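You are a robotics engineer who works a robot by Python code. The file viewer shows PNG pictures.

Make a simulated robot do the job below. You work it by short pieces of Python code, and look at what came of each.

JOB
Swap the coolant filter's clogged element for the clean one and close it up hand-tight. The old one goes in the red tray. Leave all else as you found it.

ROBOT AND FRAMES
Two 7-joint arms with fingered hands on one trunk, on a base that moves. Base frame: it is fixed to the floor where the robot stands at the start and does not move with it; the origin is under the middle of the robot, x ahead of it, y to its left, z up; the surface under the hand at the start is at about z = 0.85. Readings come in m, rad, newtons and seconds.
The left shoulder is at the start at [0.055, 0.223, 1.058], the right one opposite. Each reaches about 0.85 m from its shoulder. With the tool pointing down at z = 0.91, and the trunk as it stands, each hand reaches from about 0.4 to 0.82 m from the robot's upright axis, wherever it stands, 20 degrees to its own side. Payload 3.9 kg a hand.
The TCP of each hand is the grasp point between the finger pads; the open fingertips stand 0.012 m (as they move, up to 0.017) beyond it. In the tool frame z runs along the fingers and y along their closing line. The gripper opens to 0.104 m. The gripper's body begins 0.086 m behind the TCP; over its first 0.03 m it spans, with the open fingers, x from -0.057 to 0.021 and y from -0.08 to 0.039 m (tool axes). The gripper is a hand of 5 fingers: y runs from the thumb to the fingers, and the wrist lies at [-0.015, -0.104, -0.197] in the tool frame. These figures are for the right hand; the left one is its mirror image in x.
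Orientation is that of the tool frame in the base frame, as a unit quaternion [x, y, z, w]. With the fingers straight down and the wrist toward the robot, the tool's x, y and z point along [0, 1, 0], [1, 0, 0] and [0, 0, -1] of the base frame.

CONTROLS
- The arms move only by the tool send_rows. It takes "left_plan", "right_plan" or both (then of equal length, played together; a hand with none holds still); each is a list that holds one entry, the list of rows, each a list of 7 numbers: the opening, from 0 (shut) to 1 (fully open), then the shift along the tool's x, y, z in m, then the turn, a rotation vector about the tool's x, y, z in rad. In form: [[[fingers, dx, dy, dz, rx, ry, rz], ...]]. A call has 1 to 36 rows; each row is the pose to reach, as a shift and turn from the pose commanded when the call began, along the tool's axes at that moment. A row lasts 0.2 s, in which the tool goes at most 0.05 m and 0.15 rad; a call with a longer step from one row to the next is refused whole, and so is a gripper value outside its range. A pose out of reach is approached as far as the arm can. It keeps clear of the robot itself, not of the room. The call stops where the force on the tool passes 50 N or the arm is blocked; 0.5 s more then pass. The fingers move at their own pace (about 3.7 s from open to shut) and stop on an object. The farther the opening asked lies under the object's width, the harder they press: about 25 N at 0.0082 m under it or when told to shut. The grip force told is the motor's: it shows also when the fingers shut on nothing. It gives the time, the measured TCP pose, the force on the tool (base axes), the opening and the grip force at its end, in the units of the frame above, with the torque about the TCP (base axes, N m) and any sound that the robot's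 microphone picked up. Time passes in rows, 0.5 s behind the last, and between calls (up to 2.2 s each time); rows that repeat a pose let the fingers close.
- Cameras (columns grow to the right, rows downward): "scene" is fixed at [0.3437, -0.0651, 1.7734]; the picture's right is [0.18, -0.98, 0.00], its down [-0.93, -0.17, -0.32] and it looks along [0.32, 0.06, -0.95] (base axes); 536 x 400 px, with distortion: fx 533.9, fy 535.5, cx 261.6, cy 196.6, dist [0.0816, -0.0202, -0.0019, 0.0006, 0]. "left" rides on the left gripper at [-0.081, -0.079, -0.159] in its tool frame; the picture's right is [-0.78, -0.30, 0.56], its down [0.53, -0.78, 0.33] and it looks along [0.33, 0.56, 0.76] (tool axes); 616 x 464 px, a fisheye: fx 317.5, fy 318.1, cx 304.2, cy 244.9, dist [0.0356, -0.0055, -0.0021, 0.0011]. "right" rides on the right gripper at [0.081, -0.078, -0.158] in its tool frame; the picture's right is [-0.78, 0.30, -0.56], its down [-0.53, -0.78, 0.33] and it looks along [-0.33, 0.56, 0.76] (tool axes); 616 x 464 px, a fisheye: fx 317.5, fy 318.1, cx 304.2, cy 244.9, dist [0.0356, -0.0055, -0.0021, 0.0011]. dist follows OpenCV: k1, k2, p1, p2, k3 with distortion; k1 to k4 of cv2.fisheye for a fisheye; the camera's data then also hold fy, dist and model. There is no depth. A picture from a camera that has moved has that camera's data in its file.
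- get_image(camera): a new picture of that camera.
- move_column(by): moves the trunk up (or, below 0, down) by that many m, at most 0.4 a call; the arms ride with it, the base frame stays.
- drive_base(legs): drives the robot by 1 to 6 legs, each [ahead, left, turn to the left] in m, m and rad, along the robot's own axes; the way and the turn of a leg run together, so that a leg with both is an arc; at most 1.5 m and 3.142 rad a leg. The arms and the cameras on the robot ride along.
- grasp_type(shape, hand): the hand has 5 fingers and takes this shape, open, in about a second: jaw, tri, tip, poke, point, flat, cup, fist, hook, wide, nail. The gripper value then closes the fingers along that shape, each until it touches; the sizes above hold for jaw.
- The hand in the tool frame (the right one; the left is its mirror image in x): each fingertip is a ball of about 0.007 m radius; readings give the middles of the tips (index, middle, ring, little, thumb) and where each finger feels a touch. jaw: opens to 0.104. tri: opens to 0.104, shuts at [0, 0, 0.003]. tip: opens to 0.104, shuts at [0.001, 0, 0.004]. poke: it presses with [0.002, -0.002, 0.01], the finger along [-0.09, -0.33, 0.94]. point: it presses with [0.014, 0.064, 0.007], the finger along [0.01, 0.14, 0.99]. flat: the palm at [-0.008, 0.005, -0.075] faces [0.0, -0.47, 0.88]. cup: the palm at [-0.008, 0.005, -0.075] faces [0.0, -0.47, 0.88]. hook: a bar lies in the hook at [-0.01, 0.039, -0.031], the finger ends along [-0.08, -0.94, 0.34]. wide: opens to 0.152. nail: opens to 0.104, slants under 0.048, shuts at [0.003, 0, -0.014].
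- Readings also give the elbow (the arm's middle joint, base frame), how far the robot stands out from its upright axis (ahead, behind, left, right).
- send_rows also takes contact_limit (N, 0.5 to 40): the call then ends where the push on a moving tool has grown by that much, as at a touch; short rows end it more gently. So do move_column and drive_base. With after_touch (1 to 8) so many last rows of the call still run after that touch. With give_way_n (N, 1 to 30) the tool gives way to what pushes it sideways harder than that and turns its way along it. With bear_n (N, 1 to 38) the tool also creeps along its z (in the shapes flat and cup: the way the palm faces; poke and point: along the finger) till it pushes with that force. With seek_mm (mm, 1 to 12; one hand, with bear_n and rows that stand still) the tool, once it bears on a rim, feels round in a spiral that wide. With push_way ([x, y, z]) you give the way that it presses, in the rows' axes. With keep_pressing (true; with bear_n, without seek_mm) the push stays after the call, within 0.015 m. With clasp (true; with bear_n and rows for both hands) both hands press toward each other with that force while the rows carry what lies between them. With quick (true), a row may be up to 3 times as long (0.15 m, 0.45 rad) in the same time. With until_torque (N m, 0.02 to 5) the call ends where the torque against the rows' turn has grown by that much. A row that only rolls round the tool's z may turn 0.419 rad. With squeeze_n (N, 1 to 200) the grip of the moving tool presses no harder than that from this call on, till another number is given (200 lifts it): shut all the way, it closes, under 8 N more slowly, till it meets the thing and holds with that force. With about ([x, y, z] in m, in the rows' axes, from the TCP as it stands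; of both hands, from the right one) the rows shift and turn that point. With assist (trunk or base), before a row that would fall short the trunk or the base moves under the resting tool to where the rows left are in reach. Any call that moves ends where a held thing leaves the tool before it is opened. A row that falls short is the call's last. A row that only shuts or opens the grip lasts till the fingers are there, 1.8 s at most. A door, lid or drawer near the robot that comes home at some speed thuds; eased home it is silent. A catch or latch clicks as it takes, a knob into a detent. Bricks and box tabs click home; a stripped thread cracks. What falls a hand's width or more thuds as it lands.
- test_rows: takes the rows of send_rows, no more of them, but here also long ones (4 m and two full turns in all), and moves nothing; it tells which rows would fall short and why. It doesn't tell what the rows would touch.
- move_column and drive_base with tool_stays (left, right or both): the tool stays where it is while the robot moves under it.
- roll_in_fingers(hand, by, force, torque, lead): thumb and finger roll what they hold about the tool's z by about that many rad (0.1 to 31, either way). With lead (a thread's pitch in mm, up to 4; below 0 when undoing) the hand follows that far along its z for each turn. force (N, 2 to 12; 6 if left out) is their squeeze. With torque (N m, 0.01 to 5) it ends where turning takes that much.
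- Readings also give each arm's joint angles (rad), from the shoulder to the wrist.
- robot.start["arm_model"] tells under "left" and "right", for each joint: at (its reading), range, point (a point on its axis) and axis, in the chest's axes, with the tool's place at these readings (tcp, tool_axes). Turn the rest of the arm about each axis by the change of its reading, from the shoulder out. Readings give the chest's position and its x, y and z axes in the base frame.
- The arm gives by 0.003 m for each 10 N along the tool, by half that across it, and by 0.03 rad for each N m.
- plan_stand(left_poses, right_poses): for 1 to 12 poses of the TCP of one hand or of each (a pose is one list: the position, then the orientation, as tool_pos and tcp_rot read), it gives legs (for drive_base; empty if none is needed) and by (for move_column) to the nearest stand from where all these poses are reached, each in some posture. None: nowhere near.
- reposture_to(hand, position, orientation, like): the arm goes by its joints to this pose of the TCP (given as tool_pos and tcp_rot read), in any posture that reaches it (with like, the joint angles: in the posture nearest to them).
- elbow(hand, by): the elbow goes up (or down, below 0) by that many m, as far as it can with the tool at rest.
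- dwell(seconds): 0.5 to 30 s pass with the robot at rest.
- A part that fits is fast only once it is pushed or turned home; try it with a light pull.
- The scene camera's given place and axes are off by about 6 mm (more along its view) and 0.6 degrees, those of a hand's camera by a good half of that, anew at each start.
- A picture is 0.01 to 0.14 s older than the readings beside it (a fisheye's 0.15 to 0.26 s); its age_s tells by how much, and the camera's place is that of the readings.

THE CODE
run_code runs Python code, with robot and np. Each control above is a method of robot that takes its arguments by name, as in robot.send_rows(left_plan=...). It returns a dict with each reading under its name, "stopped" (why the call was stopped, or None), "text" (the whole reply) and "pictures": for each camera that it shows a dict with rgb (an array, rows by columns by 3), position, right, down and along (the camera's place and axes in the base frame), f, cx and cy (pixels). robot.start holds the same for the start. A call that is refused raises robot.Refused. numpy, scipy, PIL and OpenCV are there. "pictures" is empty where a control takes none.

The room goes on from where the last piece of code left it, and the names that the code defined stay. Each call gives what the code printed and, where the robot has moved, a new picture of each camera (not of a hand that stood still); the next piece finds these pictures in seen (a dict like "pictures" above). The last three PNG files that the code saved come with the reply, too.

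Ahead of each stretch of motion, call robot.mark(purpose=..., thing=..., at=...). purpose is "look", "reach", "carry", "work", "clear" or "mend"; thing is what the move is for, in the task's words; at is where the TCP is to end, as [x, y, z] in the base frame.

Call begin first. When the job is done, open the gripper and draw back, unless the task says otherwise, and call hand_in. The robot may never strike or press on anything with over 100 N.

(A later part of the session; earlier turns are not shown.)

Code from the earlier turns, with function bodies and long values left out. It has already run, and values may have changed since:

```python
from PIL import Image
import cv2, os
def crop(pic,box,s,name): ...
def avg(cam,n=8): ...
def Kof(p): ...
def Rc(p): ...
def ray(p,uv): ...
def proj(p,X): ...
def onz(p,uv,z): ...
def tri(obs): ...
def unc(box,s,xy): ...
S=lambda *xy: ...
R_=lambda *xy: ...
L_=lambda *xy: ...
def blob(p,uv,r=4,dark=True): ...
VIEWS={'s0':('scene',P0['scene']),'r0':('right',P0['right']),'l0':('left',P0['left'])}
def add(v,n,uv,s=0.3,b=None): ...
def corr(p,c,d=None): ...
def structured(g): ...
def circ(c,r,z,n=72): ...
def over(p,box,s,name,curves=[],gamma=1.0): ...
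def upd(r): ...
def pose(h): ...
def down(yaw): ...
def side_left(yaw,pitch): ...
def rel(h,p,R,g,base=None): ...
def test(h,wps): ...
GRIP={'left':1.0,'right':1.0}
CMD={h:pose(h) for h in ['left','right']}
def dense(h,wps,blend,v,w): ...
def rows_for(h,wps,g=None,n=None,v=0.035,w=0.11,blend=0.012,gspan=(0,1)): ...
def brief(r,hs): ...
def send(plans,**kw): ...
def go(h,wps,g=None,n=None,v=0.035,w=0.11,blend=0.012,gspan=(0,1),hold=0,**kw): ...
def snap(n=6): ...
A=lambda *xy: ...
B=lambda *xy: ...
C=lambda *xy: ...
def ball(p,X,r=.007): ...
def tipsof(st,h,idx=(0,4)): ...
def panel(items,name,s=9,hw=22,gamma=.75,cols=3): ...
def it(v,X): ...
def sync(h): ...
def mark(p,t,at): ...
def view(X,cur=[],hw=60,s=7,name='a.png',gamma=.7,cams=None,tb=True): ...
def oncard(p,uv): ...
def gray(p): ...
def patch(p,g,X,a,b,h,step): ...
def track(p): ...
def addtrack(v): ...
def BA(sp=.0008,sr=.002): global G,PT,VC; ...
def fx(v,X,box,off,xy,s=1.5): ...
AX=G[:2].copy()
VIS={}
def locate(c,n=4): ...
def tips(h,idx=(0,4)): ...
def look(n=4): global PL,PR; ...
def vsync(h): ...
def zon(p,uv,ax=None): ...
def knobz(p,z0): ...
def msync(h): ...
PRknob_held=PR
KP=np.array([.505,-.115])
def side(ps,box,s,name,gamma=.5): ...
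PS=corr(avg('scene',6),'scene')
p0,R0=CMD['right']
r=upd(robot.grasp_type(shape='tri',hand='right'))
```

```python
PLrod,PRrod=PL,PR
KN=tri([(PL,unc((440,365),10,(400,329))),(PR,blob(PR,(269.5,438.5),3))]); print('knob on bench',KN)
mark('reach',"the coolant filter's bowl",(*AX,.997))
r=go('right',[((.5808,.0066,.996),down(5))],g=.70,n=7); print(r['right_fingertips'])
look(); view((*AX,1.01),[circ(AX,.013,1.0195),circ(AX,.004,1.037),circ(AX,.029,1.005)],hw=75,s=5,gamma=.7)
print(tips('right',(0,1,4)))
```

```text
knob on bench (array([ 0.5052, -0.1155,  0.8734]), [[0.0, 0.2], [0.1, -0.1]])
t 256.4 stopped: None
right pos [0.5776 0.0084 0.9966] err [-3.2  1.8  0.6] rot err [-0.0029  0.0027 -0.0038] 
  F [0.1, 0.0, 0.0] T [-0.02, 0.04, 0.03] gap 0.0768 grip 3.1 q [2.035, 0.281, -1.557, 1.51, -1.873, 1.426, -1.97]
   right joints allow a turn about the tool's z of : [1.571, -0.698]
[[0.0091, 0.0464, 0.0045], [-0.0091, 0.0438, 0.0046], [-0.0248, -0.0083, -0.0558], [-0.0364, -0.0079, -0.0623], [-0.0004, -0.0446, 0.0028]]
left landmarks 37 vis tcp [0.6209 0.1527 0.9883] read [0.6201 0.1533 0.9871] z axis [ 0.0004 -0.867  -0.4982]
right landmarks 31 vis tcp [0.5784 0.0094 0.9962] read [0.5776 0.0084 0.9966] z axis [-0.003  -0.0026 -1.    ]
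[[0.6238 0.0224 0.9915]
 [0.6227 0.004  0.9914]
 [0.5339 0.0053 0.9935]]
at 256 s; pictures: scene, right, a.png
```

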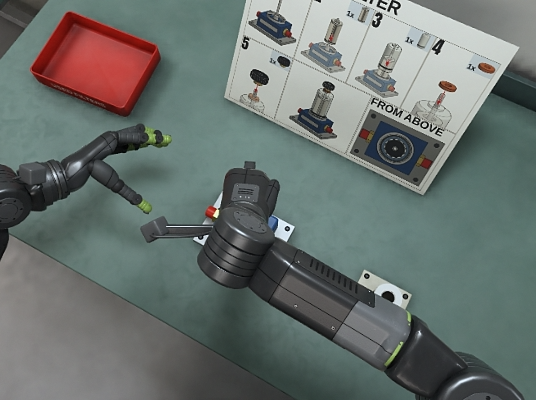

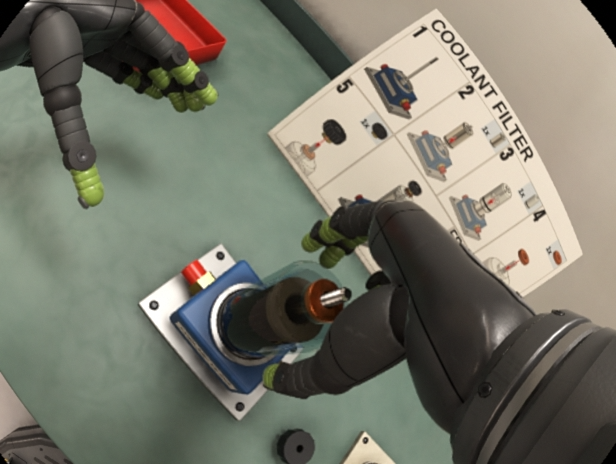

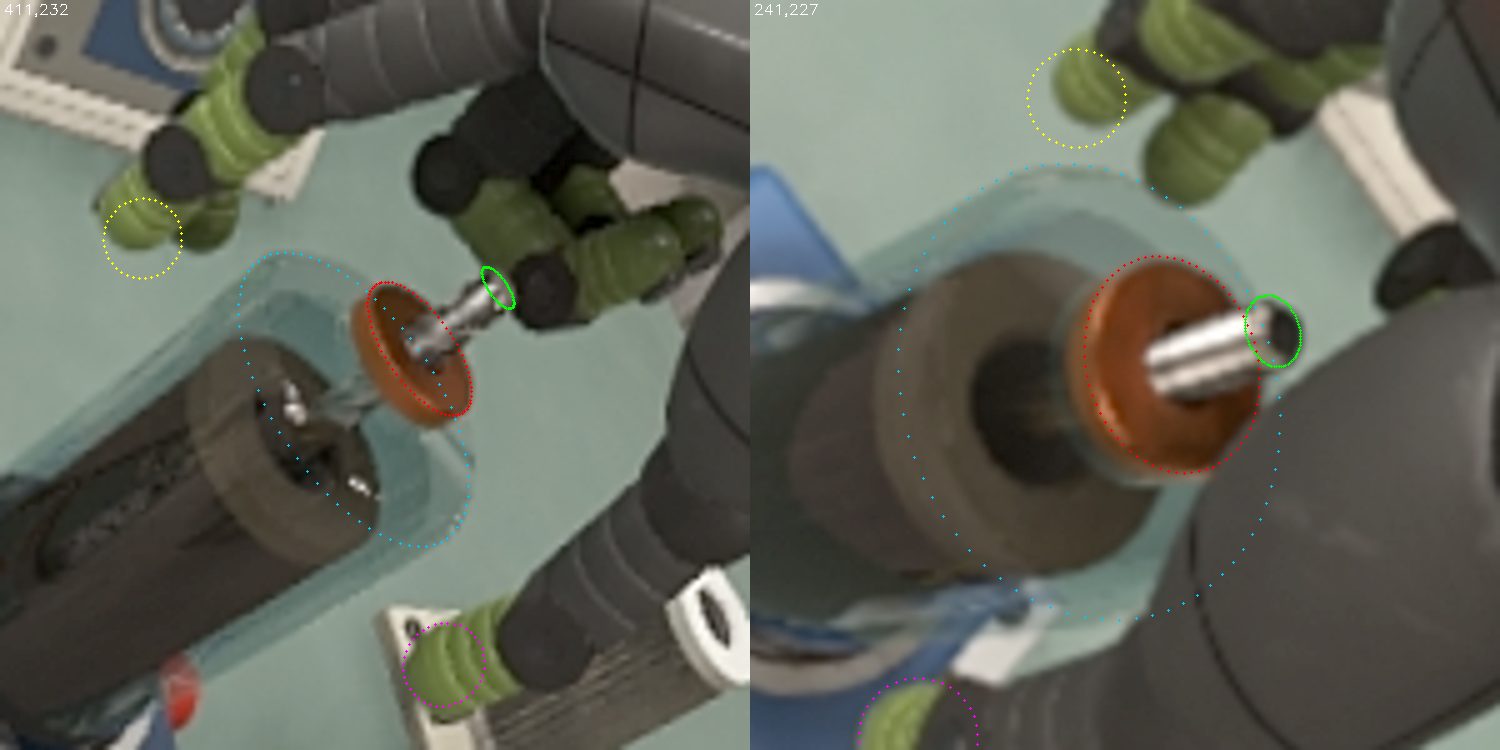

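```python
def nudge(h,d,gs,**kw):
    p0,R0=CMD[h]
    return send({h:[rel(h,p0+np.array(d),R0,g,CMD[h]) for g in gs]},**kw)
mark('reach',"the coolant filter's bowl",(*AX,.997))
r=nudge('right',(.002,-.0015,.0005),(.66,.63,0,0,0),squeeze_n=12); print(r['right_fingertips'])
look(); view((*AX,1.01),[circ(AX,.013,1.0195),circ(AX,.004,1.037),circ(AX,.029,1.005)],hw=75,s=5,gamma=.7)
print(tips('right',(0,1,4)))
```

```text
t 259.0 stopped: None
right pos [0.5813 0.006  0.9975] err [-1.5  0.9  1. ] rot err [-0.0029  0.0027 -0.0038] 
  F [-0.2, 0.2, 0.3] T [-0.01, 0.01, -0.03] gap 0.0498 grip 11.7 q [2.033, 0.284, -1.557, 1.503, -1.873, 1.422, -1.979]
   left_mean force : [0.21, 0.1, 0.07]
   right_mean force : [0.22, 0.15, 0.06]
   right_touch : [[0.0072, 0.0271, 0.0041], [-0.0079, 0.0273, 0.0038], None, None, [0.0007, -0.0294, 0.0024]]
   right joints allow a turn about the tool's z of : [1.571, -0.698]
[[0.0088, 0.0313, 0.0035], [-0.0096, 0.0329, 0.0031], [-0.0246, -0.0065, -0.0638], [-0.0364, -0.0061, -0.069], [0.0001, -0.0337, 0.0026]]
left landmarks 37 vis tcp [0.621  0.1527 0.9884] read [0.6202 0.1534 0.9871] z axis [ 0.0003 -0.8669 -0.4984]
right landmarks 31 vis tcp [0.5828 0.0058 0.9971] read [0.5813 0.006  0.9975] z axis [-0.0031 -0.0034 -1.    ]
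[[ 0.6132  0.0172  0.9934]
 [ 0.6164 -0.001   0.9939]
 [ 0.5492  0.0031  0.9946]]
at 259 s; pictures: scene, right, a.png
```

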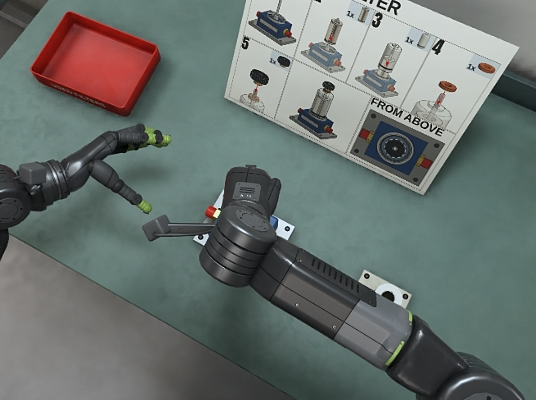

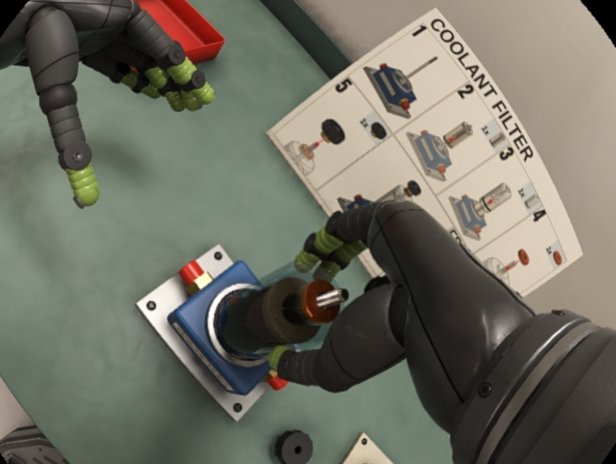

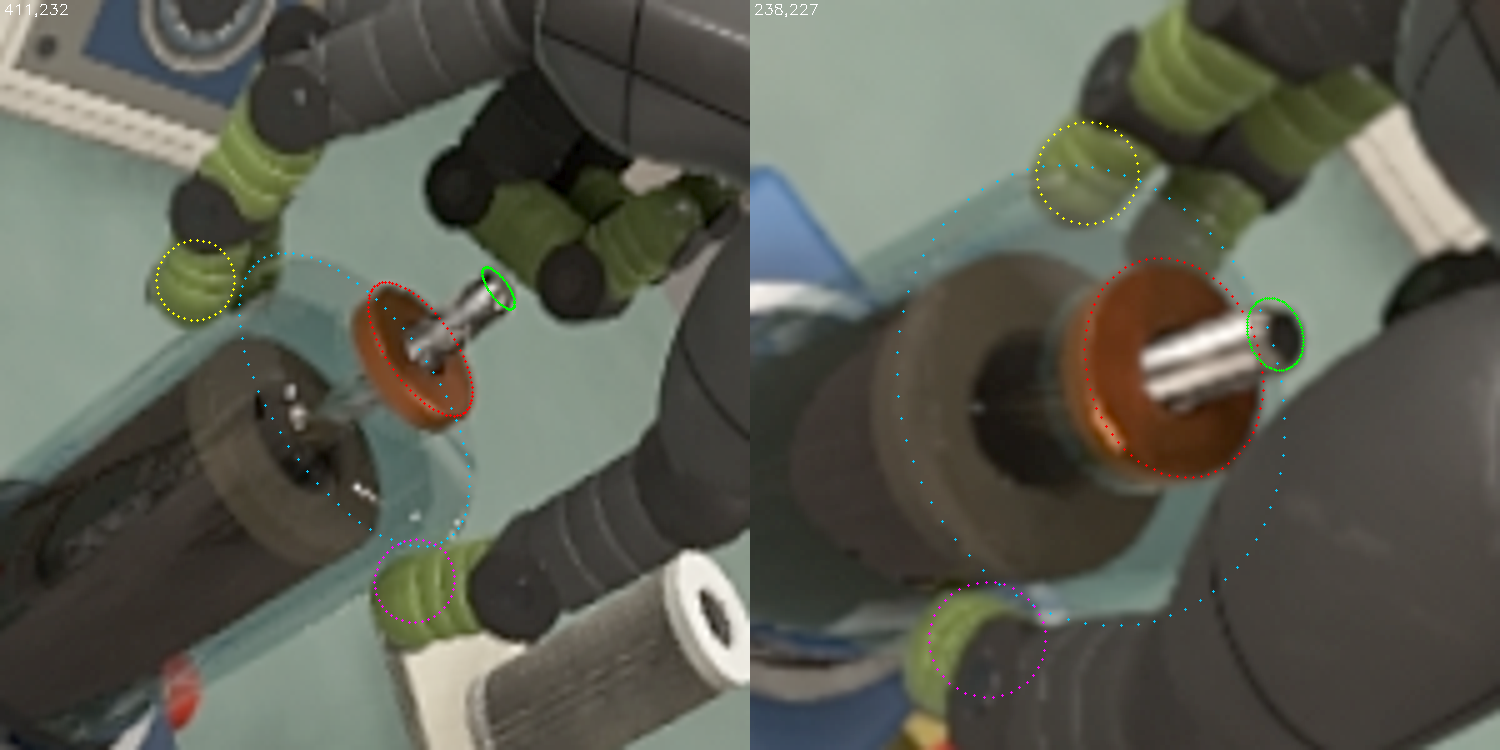

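```python
PRb0,PLb0=PR,PL
p0,R0=CMD['right']; BOWL_CMD=p0.copy()
BP=np.array([.635,-.165])
mark('carry',"the coolant filter's bowl with its washer",(*BP,.942))
r=go('right',[(p0+[0,0,.032],R0)],n=7); print(r['right_fingertips'])
look(); view((*AX,1.04),[circ(AX,.013,1.0195+.032),circ(AX,.004,1.037),circ(AX,.029,1.005+.032)],hw=55,s=7,gamma=.7)
```

```text
t 260.8 stopped: None
right pos [0.5824 0.0062 1.0276] err [-0.4  1.1 -0.9] rot err [-0.0044  0.0041 -0.0038] 
  F [1.1, 0.3, -0.8] T [-0.01, 0.01, 0.01] gap 0.0494 grip 12.3 q [2.077, 0.267, -1.527, 1.449, -1.829, 1.457, -2.026]
   right_touch : [[0.0079, 0.0272, 0.0037], [-0.0083, 0.0268, 0.0041], None, None, [0.0009, -0.0292, 0.0032]]
   right joints allow a turn about the tool's z of : [1.396, -0.698]
[[0.0088, 0.0313, 0.0035], [-0.0085, 0.0308, 0.0047], [-0.0243, -0.0034, -0.0662], [-0.0368, -0.0062, -0.0712], [0.0014, -0.0341, 0.003]]
left landmarks 38 vis tcp [0.6209 0.1527 0.9884] read [0.6202 0.1534 0.987 ] z axis [ 0.0002 -0.8669 -0.4984]
right landmarks 31 vis tcp [0.583  0.0058 1.028 ] read [0.5824 0.0062 1.0276] z axis [-0.0021 -0.0037 -1.    ]
at 261 s; pictures: scene, right, a.png
```

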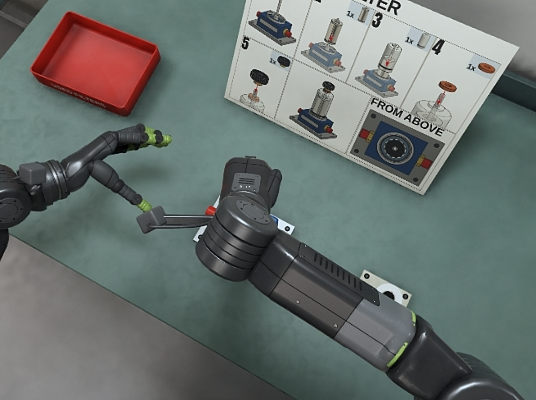

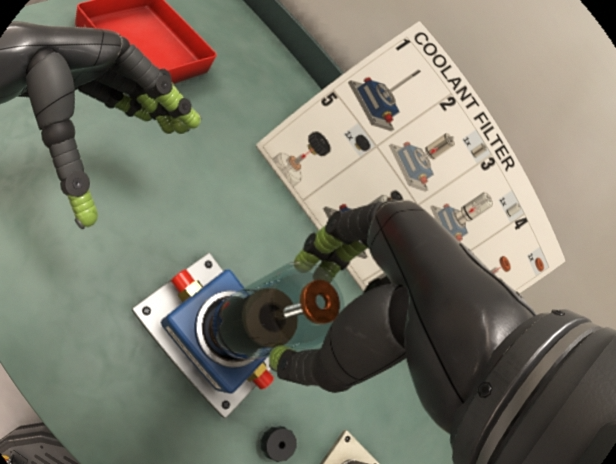

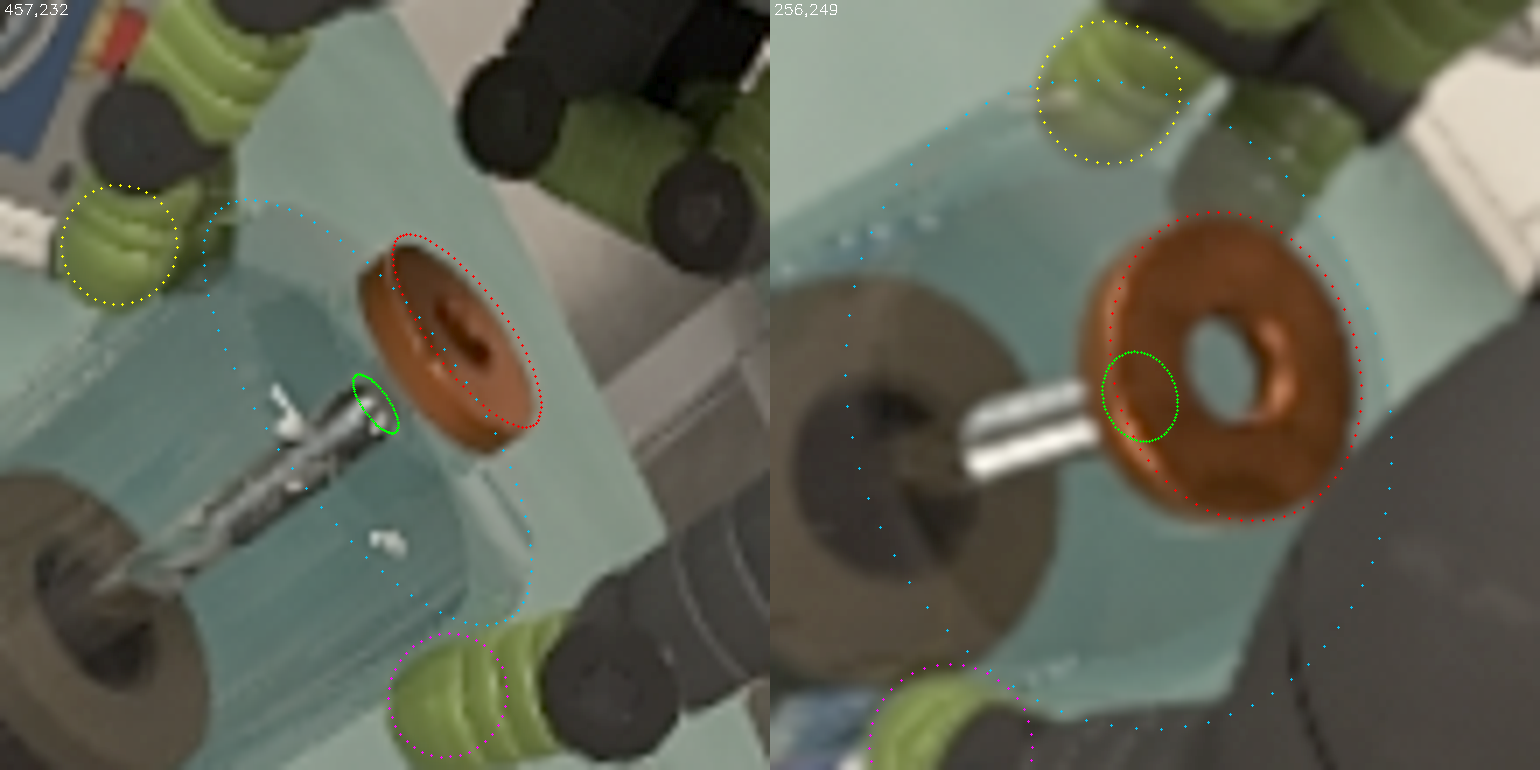

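```python
PRb1,PLb1=PR,PL
over(PL,(375,255,545,405),8,'a.png',[circ(AX,.029,.906+.031),circ(AX,.036,.912),circ(AX,.022,.988),circ(AX,.022,.906)],.55)
p0,R0=CMD['right']
wps=[((p0[0],p0[1],1.165),R0),((.62,-.12,1.16),R0),((*BP,1.09),R0),((*BP,.957),R0)]
print(test('right',wps))
```

```text
every row is in reach
right fingertips at the last pose, as now bent (base frame): [[0.666, -0.153, 0.953], [0.667, -0.171, 0.953], [0.633, -0.191, 1.023], [0.632, -0.203, 1.028], [0.601, -0.167, 0.954]]
at 261 s; pictures: scene, a.png
```

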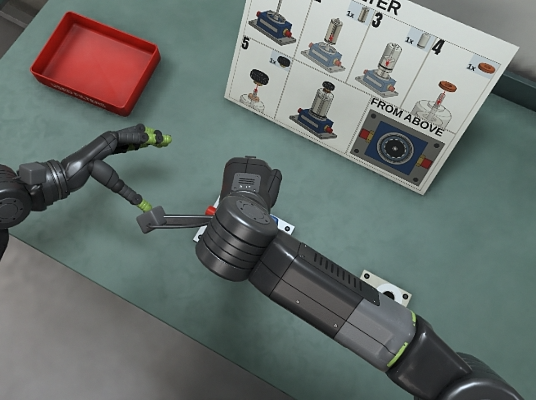

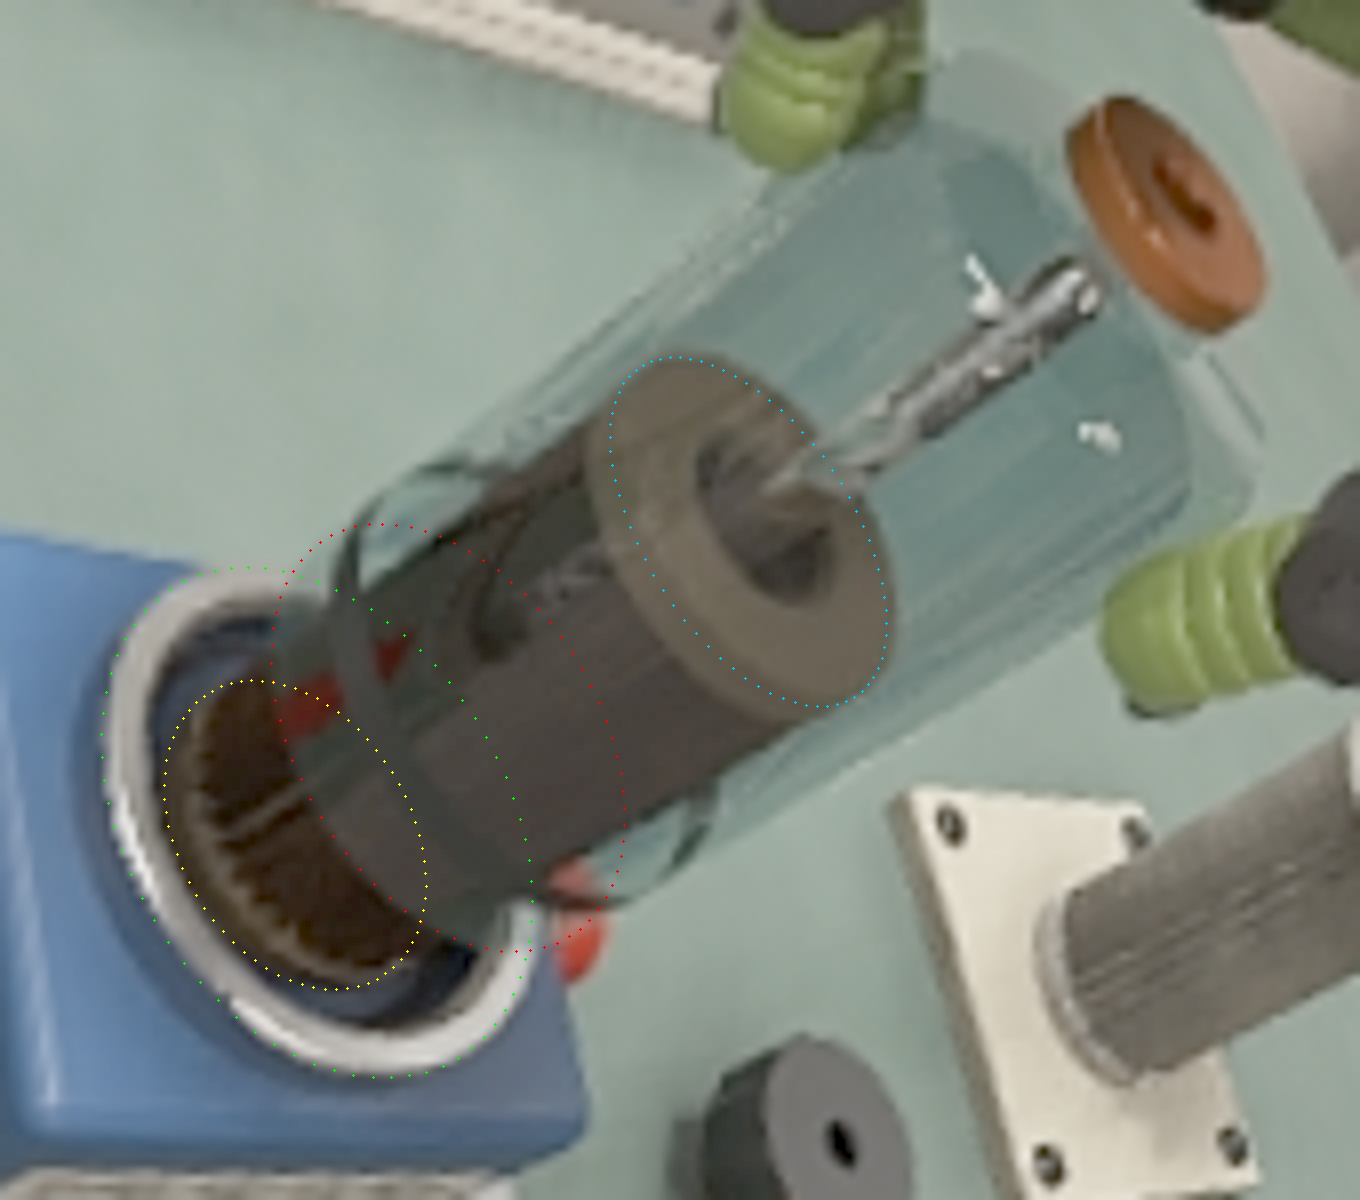

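```python
wps=[((p0[0],p0[1],1.168),R0),((.62,-.12,1.16),R0),((*BP,1.09),R0),((*BP,.953),R0)]
r=go('right',wps,n=28,blend=.010)
look(); view(VIS['right'][0]+[0,0,-.03],[circ(VIS['right'][0],.029,VIS['right'][0][2]-.091)],hw=75,s=5,gamma=.7)
side([PRb1,PR],(285,265,355,335),9,'b.png',.7)
```

```text
t 267.6 stopped: None
right pos [ 0.6335 -0.1646  0.9514] err [-1.5  0.4 -1.6] rot err [-0.0029  0.0027 -0.0038] 
  F [0.4, -0.2, -0.4] T [-0.02, 0.02, 0.0] gap 0.0494 grip 12.1 q [1.909, 0.656, -1.55, 1.525, -1.901, 1.258, -2.304]
   right_touch : [[0.008, 0.0264, 0.0043], [-0.0082, 0.0267, 0.0041], None, None, [0.0023, -0.0297, 0.0031]]
   right joints allow a turn about the tool's z of : [1.92, -0.349]
left landmarks 39 vis tcp [0.6192 0.1533 0.9872] read [0.6203 0.154  0.9854] z axis [-0.0005 -0.867  -0.4983]
right landmarks 18 vis tcp [ 0.6353 -0.1642  0.9509] read [ 0.6335 -0.1646  0.9514] z axis [-0.0028 -0.003  -1.    ]
at 268 s; pictures: scene, right, a.png, b.png
```

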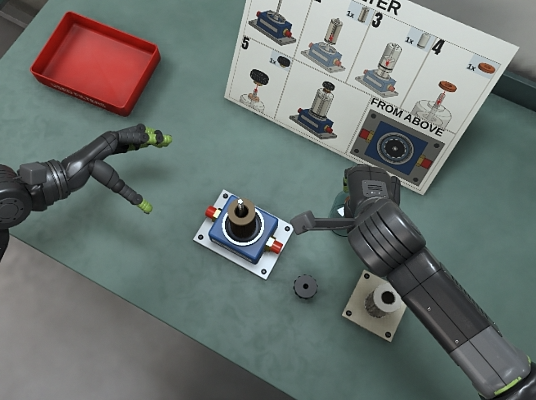

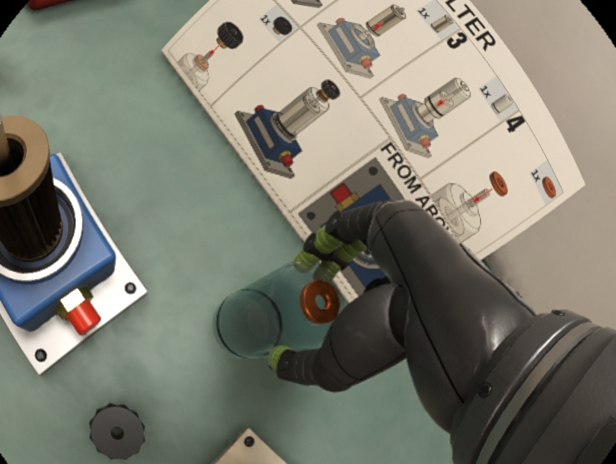

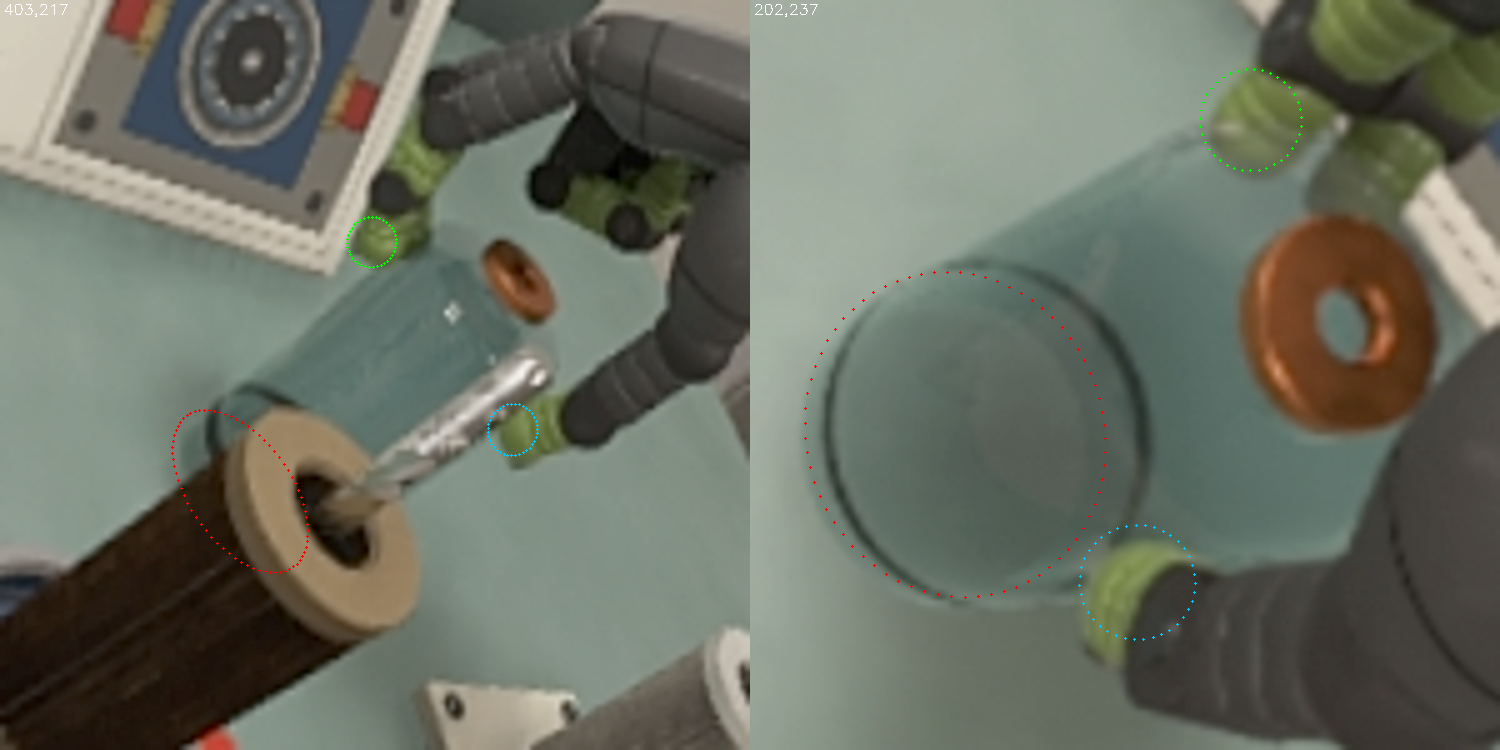

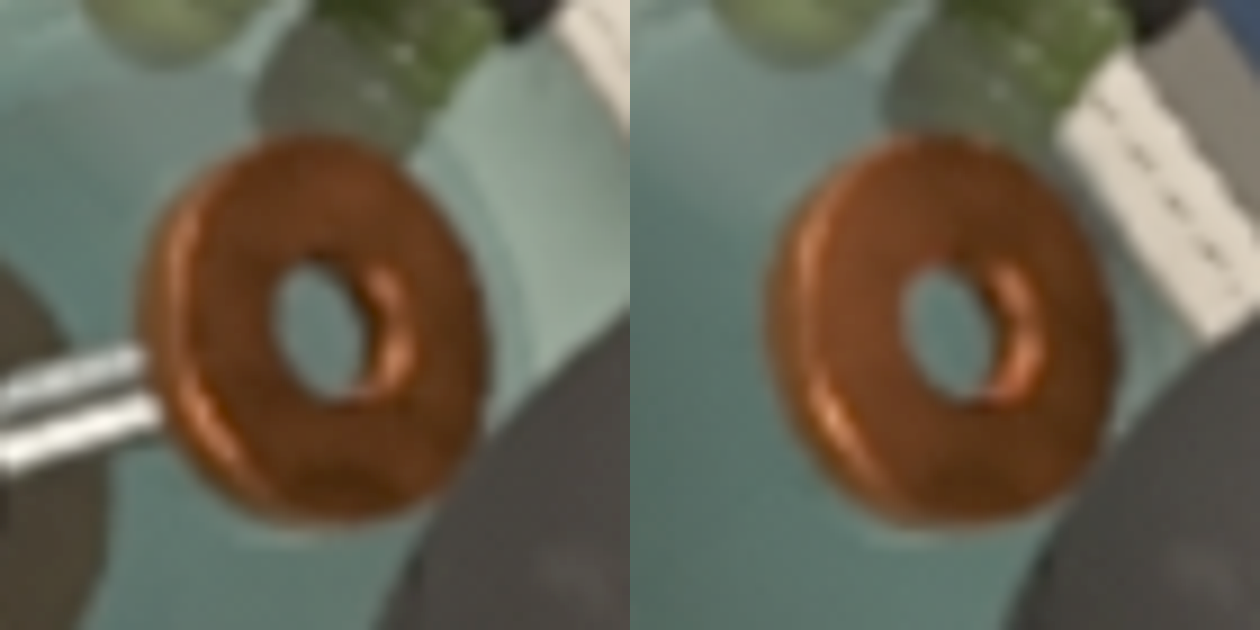

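```python
PRb2=PR
r=go('right',[((*BP,.937),R0)],n=9,contact_limit=2.0)
look(); side([PRb2,PR],(200,240,360,380),4.5,'b.png',.7)
PS=corr(avg('scene',6),'scene')
OE=tri([(PL,unc((403,217),5,(330,519))),(PS,blob(PS,proj(PS,(*AX,.988))[0],9))]); print(OE)
panel([(p,np.array([*AX,.98]),[circ(AX,.022,.988),circ(AX,.01,.988)]) for p in (PL,PS)],'a.png',s=8,hw=45,cols=2)
```

```text
t 269.6 stopped: stopped in row 8 (right hand): the force on the tool changed by as much as was asked; the commanded pose now lies on the row's line, as far along as the tool got
right pos [ 0.632  -0.1645  0.9419] err [0. 0. 0.] rot err [0. 0. 0.] 
  F [-0.5, 0.1, -1.7] T [-0.02, -0.01, -0.01] gap 0.0492 grip 12.0 q [1.892, 0.658, -1.557, 1.534, -1.918, 1.246, -2.292]
   right_touch : [[0.0076, 0.0279, 0.0034], [-0.0082, 0.0265, 0.0033], None, None, [0.0003, -0.0287, 0.003]]
   right joints allow a turn about the tool's z of : [1.92, -0.349]
   stopped in row 8 (right hand) : the force on the tool changed by as much as was asked; the commanded pose now lies on the row's line, as far along as the tool got
left landmarks 38 vis tcp [0.6194 0.1535 0.9872] read [0.6204 0.1539 0.9853] z axis [-0.0005 -0.8669 -0.4985]
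right landmarks 16 vis tcp [ 0.634  -0.1635  0.9419] read [ 0.632  -0.1645  0.9419] z axis [-0.002  -0.0022 -1.    ]
(array([0.581 , 0.0072, 0.9881]), [[0.0, 0.2], [0.0, -0.1]])
at 270 s; pictures: scene, right, b.png, a.png
```

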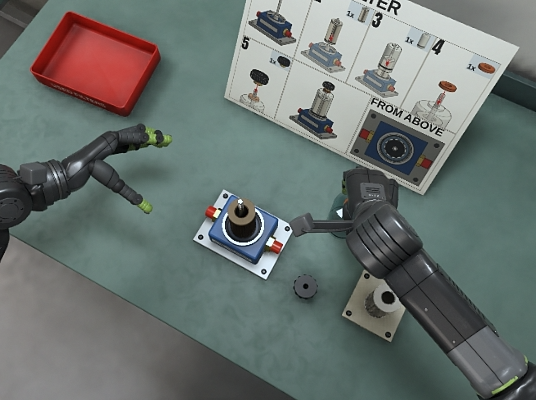

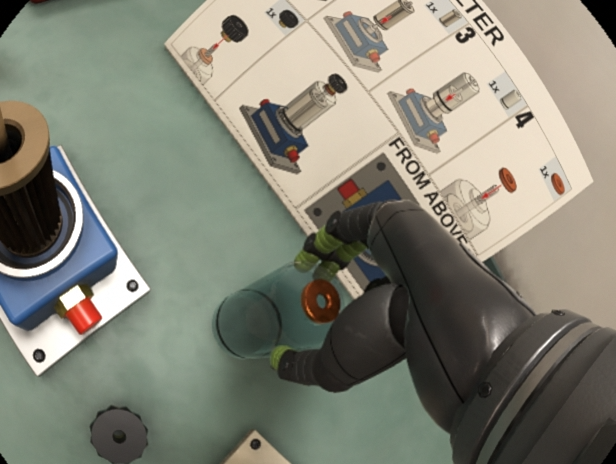

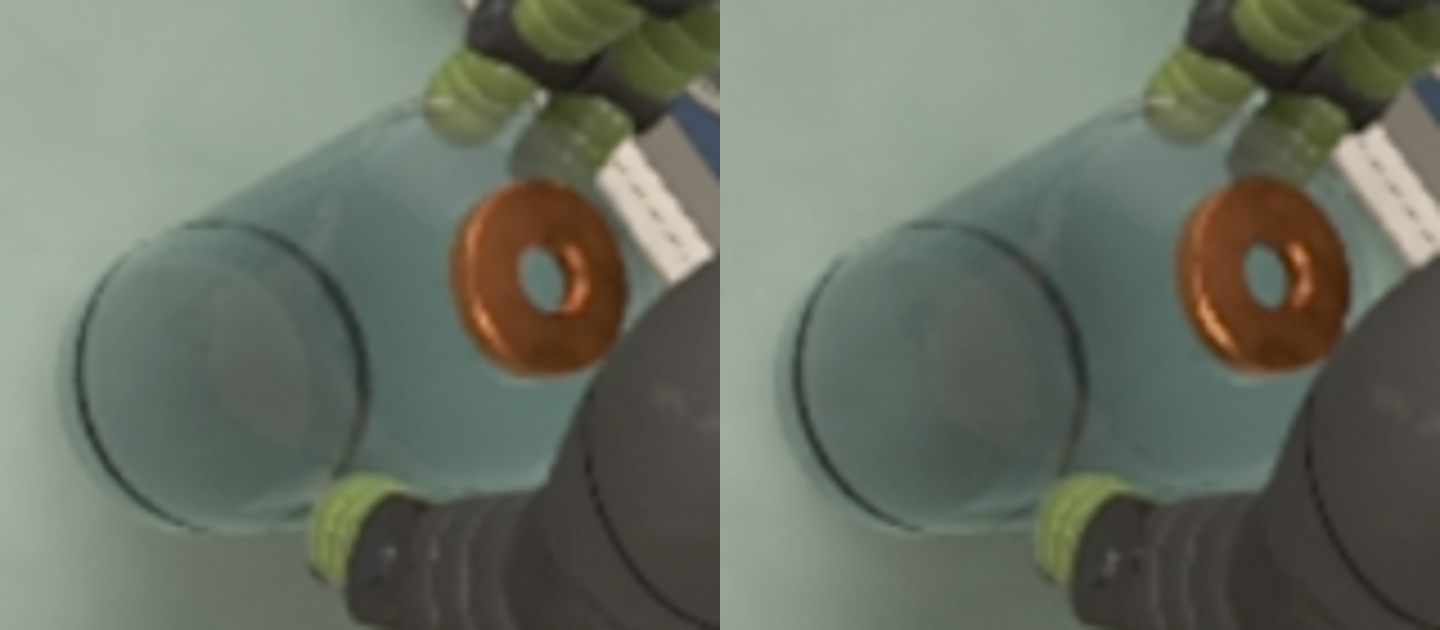

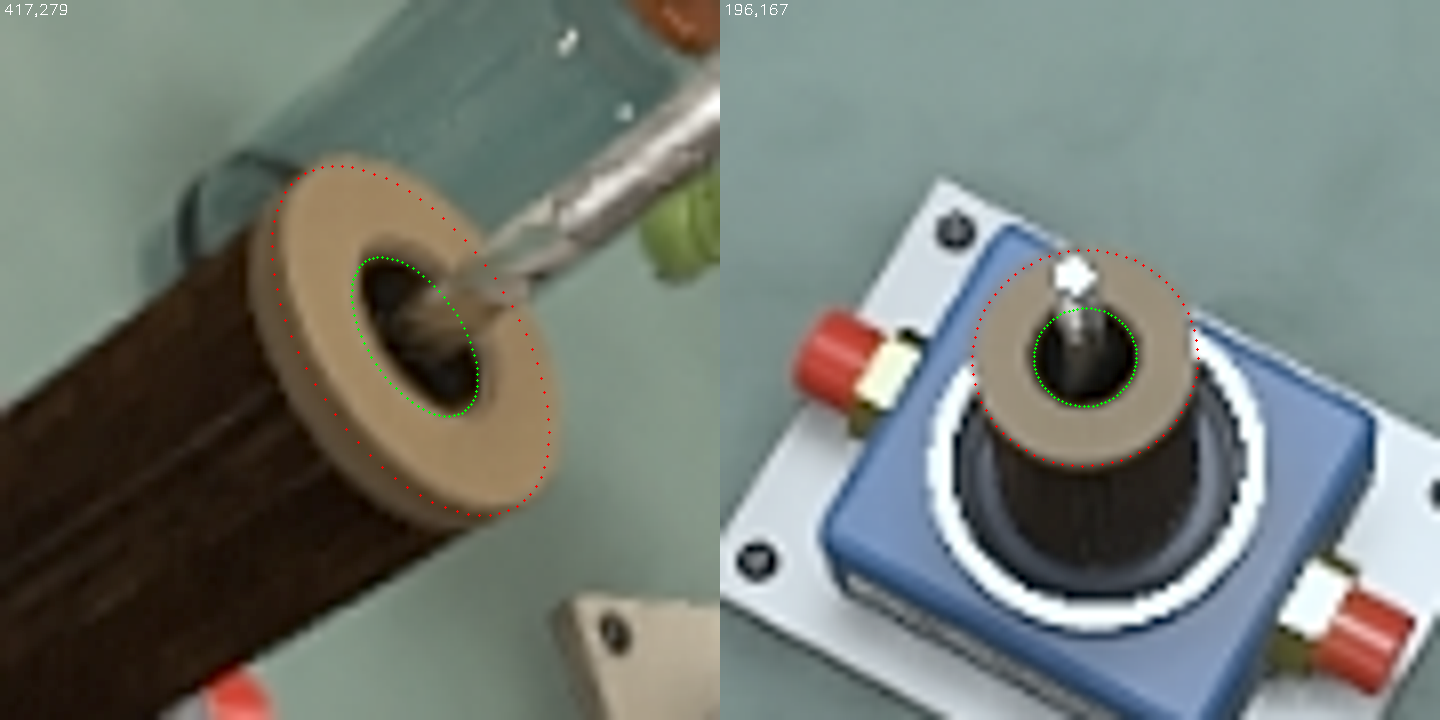

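```python
p0,R0=CMD['right']; BOWL_TCP=p0.copy()
mark('clear',"the coolant filter's bowl",p0+[0,0,.055])
r=send({'right':[[0,0,0,.001,0,0,0],[.72,0,0,.001,0,0,0]]})
r=upd(robot.grasp_type(shape='tri',hand='left')); GRIP['left']=1.0
NE=PT['newtop'][:2].copy()
msync('left')
RL=side_left(-85,30); tl=np.array([AX[0],AX[1],.969])-RL.apply([0,0,.003])
rl=rows_for('left',[(tl+[0,.06,.008],RL),(tl,RL)],g=.62,n=14,gspan=(.3,.9))
rr=rows_for('right',[(p0+[0,0,.066],down(5)),((NE[0],NE[1],1.0),down(5)),((NE[0],NE[1],.968),down(5))],g=.64,n=14,gspan=(.5,.9),blend=.008)
print(robot.test_rows(left_plan=[rl],right_plan=[rr])['text'])
mark('reach',"the clogged element",tl)
r=send({'left':rl,'right':rr})
look()
panel([(PL,np.array([*AX,.97]),[circ(AX,.022,.988)]+[ball(PL,T) for T in tips('left',(0,1,4))]),(PR,np.array([*NE,.942]),[circ(NE,.022,.942)])],'a.png',s=4.5,hw=80,cols=2)
print(tips('left',(0,1,4)))
```

```text
t 271.3 stopped: None
right pos [ 0.6322 -0.1643  0.9403] err [ 0.2027  0.2029 -0.6   ] rot err [0. 0. 0.] 
  F [-0.7, 0.0, 1.0] T [0.0, -0.04, -0.05] gap 0.0763 grip 0.0 q [1.89, 0.661, -1.557, 1.539, -1.92, 1.243, -2.29]
   right joints allow a turn about the tool's z of : [1.92, -0.349]
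every row is in reach
left fingertips at the last pose, as now bent (base frame): [[0.639, 0.01, 0.975], [0.64, 0.017, 0.96], [0.569, 0.068, 0.975], [0.566, 0.076, 0.967], [0.522, 0.004, 0.969]]
right fingertips at the last pose, as now bent (base frame): [[0.545, -0.228, 0.964], [0.547, -0.246, 0.964], [0.497, -0.266, 1.024], [0.497, -0.277, 1.03], [0.456, -0.245, 0.965]]
t 276.2 stopped: None
left pos [0.5807 0.0109 0.9696] err [-0.2094  1.0825 -0.9   ] rot err [ 0.0007  0.0039 -0.0013] 
  F [0.4, 1.4, 0.5] T [-0.02, -0.01, 0.02] gap 0.0652 grip 0.0 q [1.044, 0.49, -0.63, 1.869, 0.901, -1.058, 1.37]
right pos [ 0.5011 -0.2411  0.9694] err [ 1.011  -0.9985  1.4   ] rot err [0.0014 0.0015 0.0061] 
  F [-0.2, 0.0, -1.0] T [0.02, 0.0, 0.01] gap 0.0676 grip 0.1 q [1.977, 1.082, -1.499, 2.054, -1.836, 1.365, -2.232]
   left joints allow a turn about the tool's z of : [0.698, -2.269]
   right joints allow a turn about the tool's z of : [5.585, -0.524]
left landmarks 29 vis tcp [0.5808 0.0089 0.9711] read [0.5807 0.0109 0.9696] z axis [ 0.0743 -0.8627 -0.5002]
right landmarks 18 vis tcp [ 0.5018 -0.2406  0.9682] read [ 0.5011 -0.2411  0.9694] z axis [-0.001   0.0014 -1.    ]
[[0.621  0.0053 0.9757]
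 [0.6195 0.0134 0.9612]
 [0.5407 0.0031 0.97  ]]
at 276 s; pictures: scene, right, left, a.png
```

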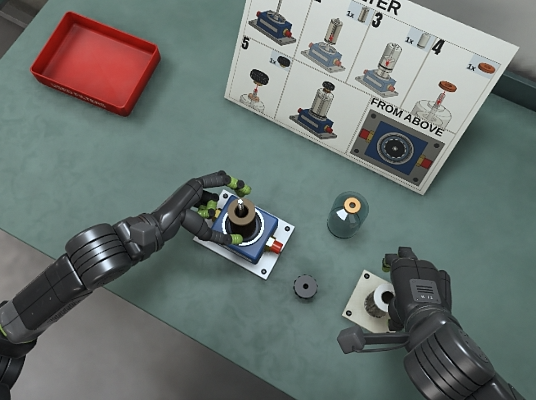

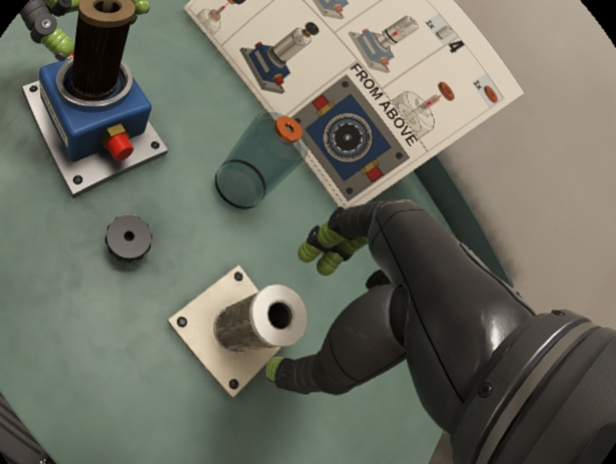

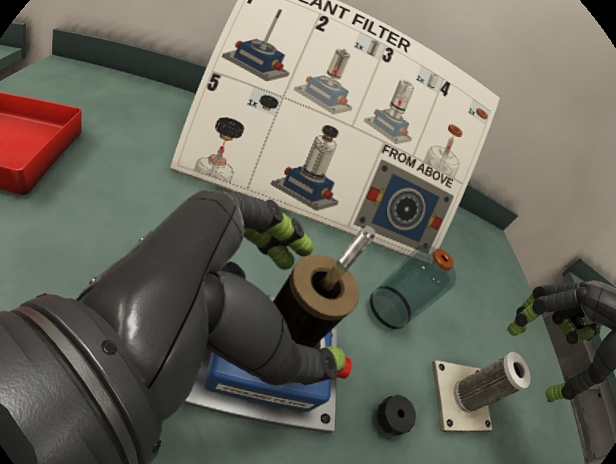

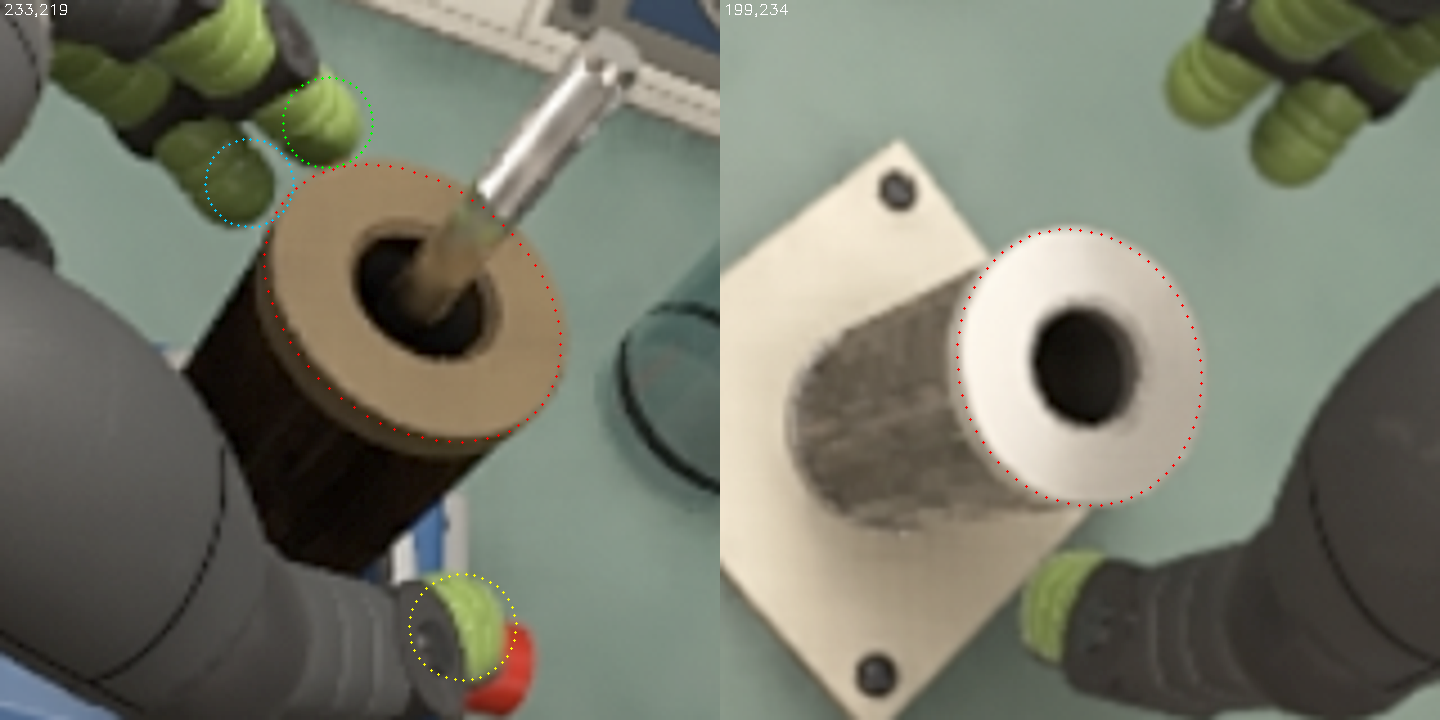

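```python
VIEWS['r4']=('right',PR['raw']); VC['r4']=PR; addtrack('r4')
VIEWS['l4']=('left',PL['raw']); VC['l4']=PL; addtrack('l4')
rr=rows_for('right',[((NE[0]-.0005,NE[1],.933),down(5))],g=.56,n=5)
rl=[[g,0,0,0,0,0,0] for g in (.57,.52,.47,0,0)]
r=send({'left':rl,'right':rr},squeeze_n=11); print(r['left_fingertips'])
look()
panel([(PL,np.array([*AX,.97]),[circ(AX,.022,.988)]+[ball(PL,T) for T in tips('left',(0,1,4))]),(PR,np.array([*NE,.942]),[circ(NE,.022,.942)])],'a.png',s=4.5,hw=80,cols=2)
c=tri([(VC['s0'],unc((0,0),2.4,(377,107))),(VC['l0'],unc((0,0),2.2,(667,395))),(VC['r0'],unc((0,0),2.2,(301,32)))]); print(c)
TR=np.array([onz(VC['s0'],unc((0,0),2.4,uv),c[0][2]) for uv in [(165,30),(377,107),(305,259),(75,168)]]); print(TR,TR.mean(0))
```

```text
r4 18
l4 29
t 277.6 stopped: None
left pos [0.5808 0.0111 0.9696] err [-0.1094  1.2825 -0.9   ] rot err [-0.0001  0.0046 -0.    ] 
  F [1.1, 0.4, 0.6] T [-0.01, -0.02, 0.0] gap 0.0381 grip 3.8 q [1.044, 0.492, -0.63, 1.871, 0.901, -1.058, 1.37]
right pos [ 0.502  -0.2412  0.9338] err [ 2.411  -1.0985  0.8   ] rot err [0.0014 0.0015 0.0061] 
  F [-1.2, 1.6, -0.7] T [0.0, 0.03, 0.02] gap 0.0581 grip 0.0 q [1.904, 1.103, -1.529, 2.087, -1.916, 1.304, -2.201]
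   left_touch : [[-0.0073, 0.0196, 0.0042], [0.0069, 0.021, 0.0059], None, None, [-0.0002, -0.0219, 0.0041]]
   left joints allow a turn about the tool's z of : [0.698, -2.269]
   right joints allow a turn about the tool's z of : [5.585, -0.524]
[[-0.0087, 0.0268, 0.0045], [0.0079, 0.0265, 0.0034], [0.0248, -0.0065, -0.0544], [0.0361, -0.0082, -0.0611], [0.0002, -0.0282, 0.003]]
left landmarks 29 vis tcp [0.5806 0.0099 0.9708] read [0.5808 0.0111 0.9696] z axis [ 0.0748 -0.863  -0.4996]
right landmarks 17 vis tcp [ 0.5025 -0.241   0.9344] read [ 0.502  -0.2412  0.9338] z axis [-0.001   0.0003 -1.    ]
(array([0.9136, 0.2468, 0.8842]), [[-0.5, 0.7], [-0.6, -0.2], [0.7, 0.2]])
[[0.9517 0.4334 0.8842]
 [0.9153 0.2461 0.8842]
 [0.7713 0.2679 0.8842]
 [0.8136 0.465  0.8842]] [0.863  0.3531 0.8842]
at 278 s; pictures: scene, right, left, a.png
```

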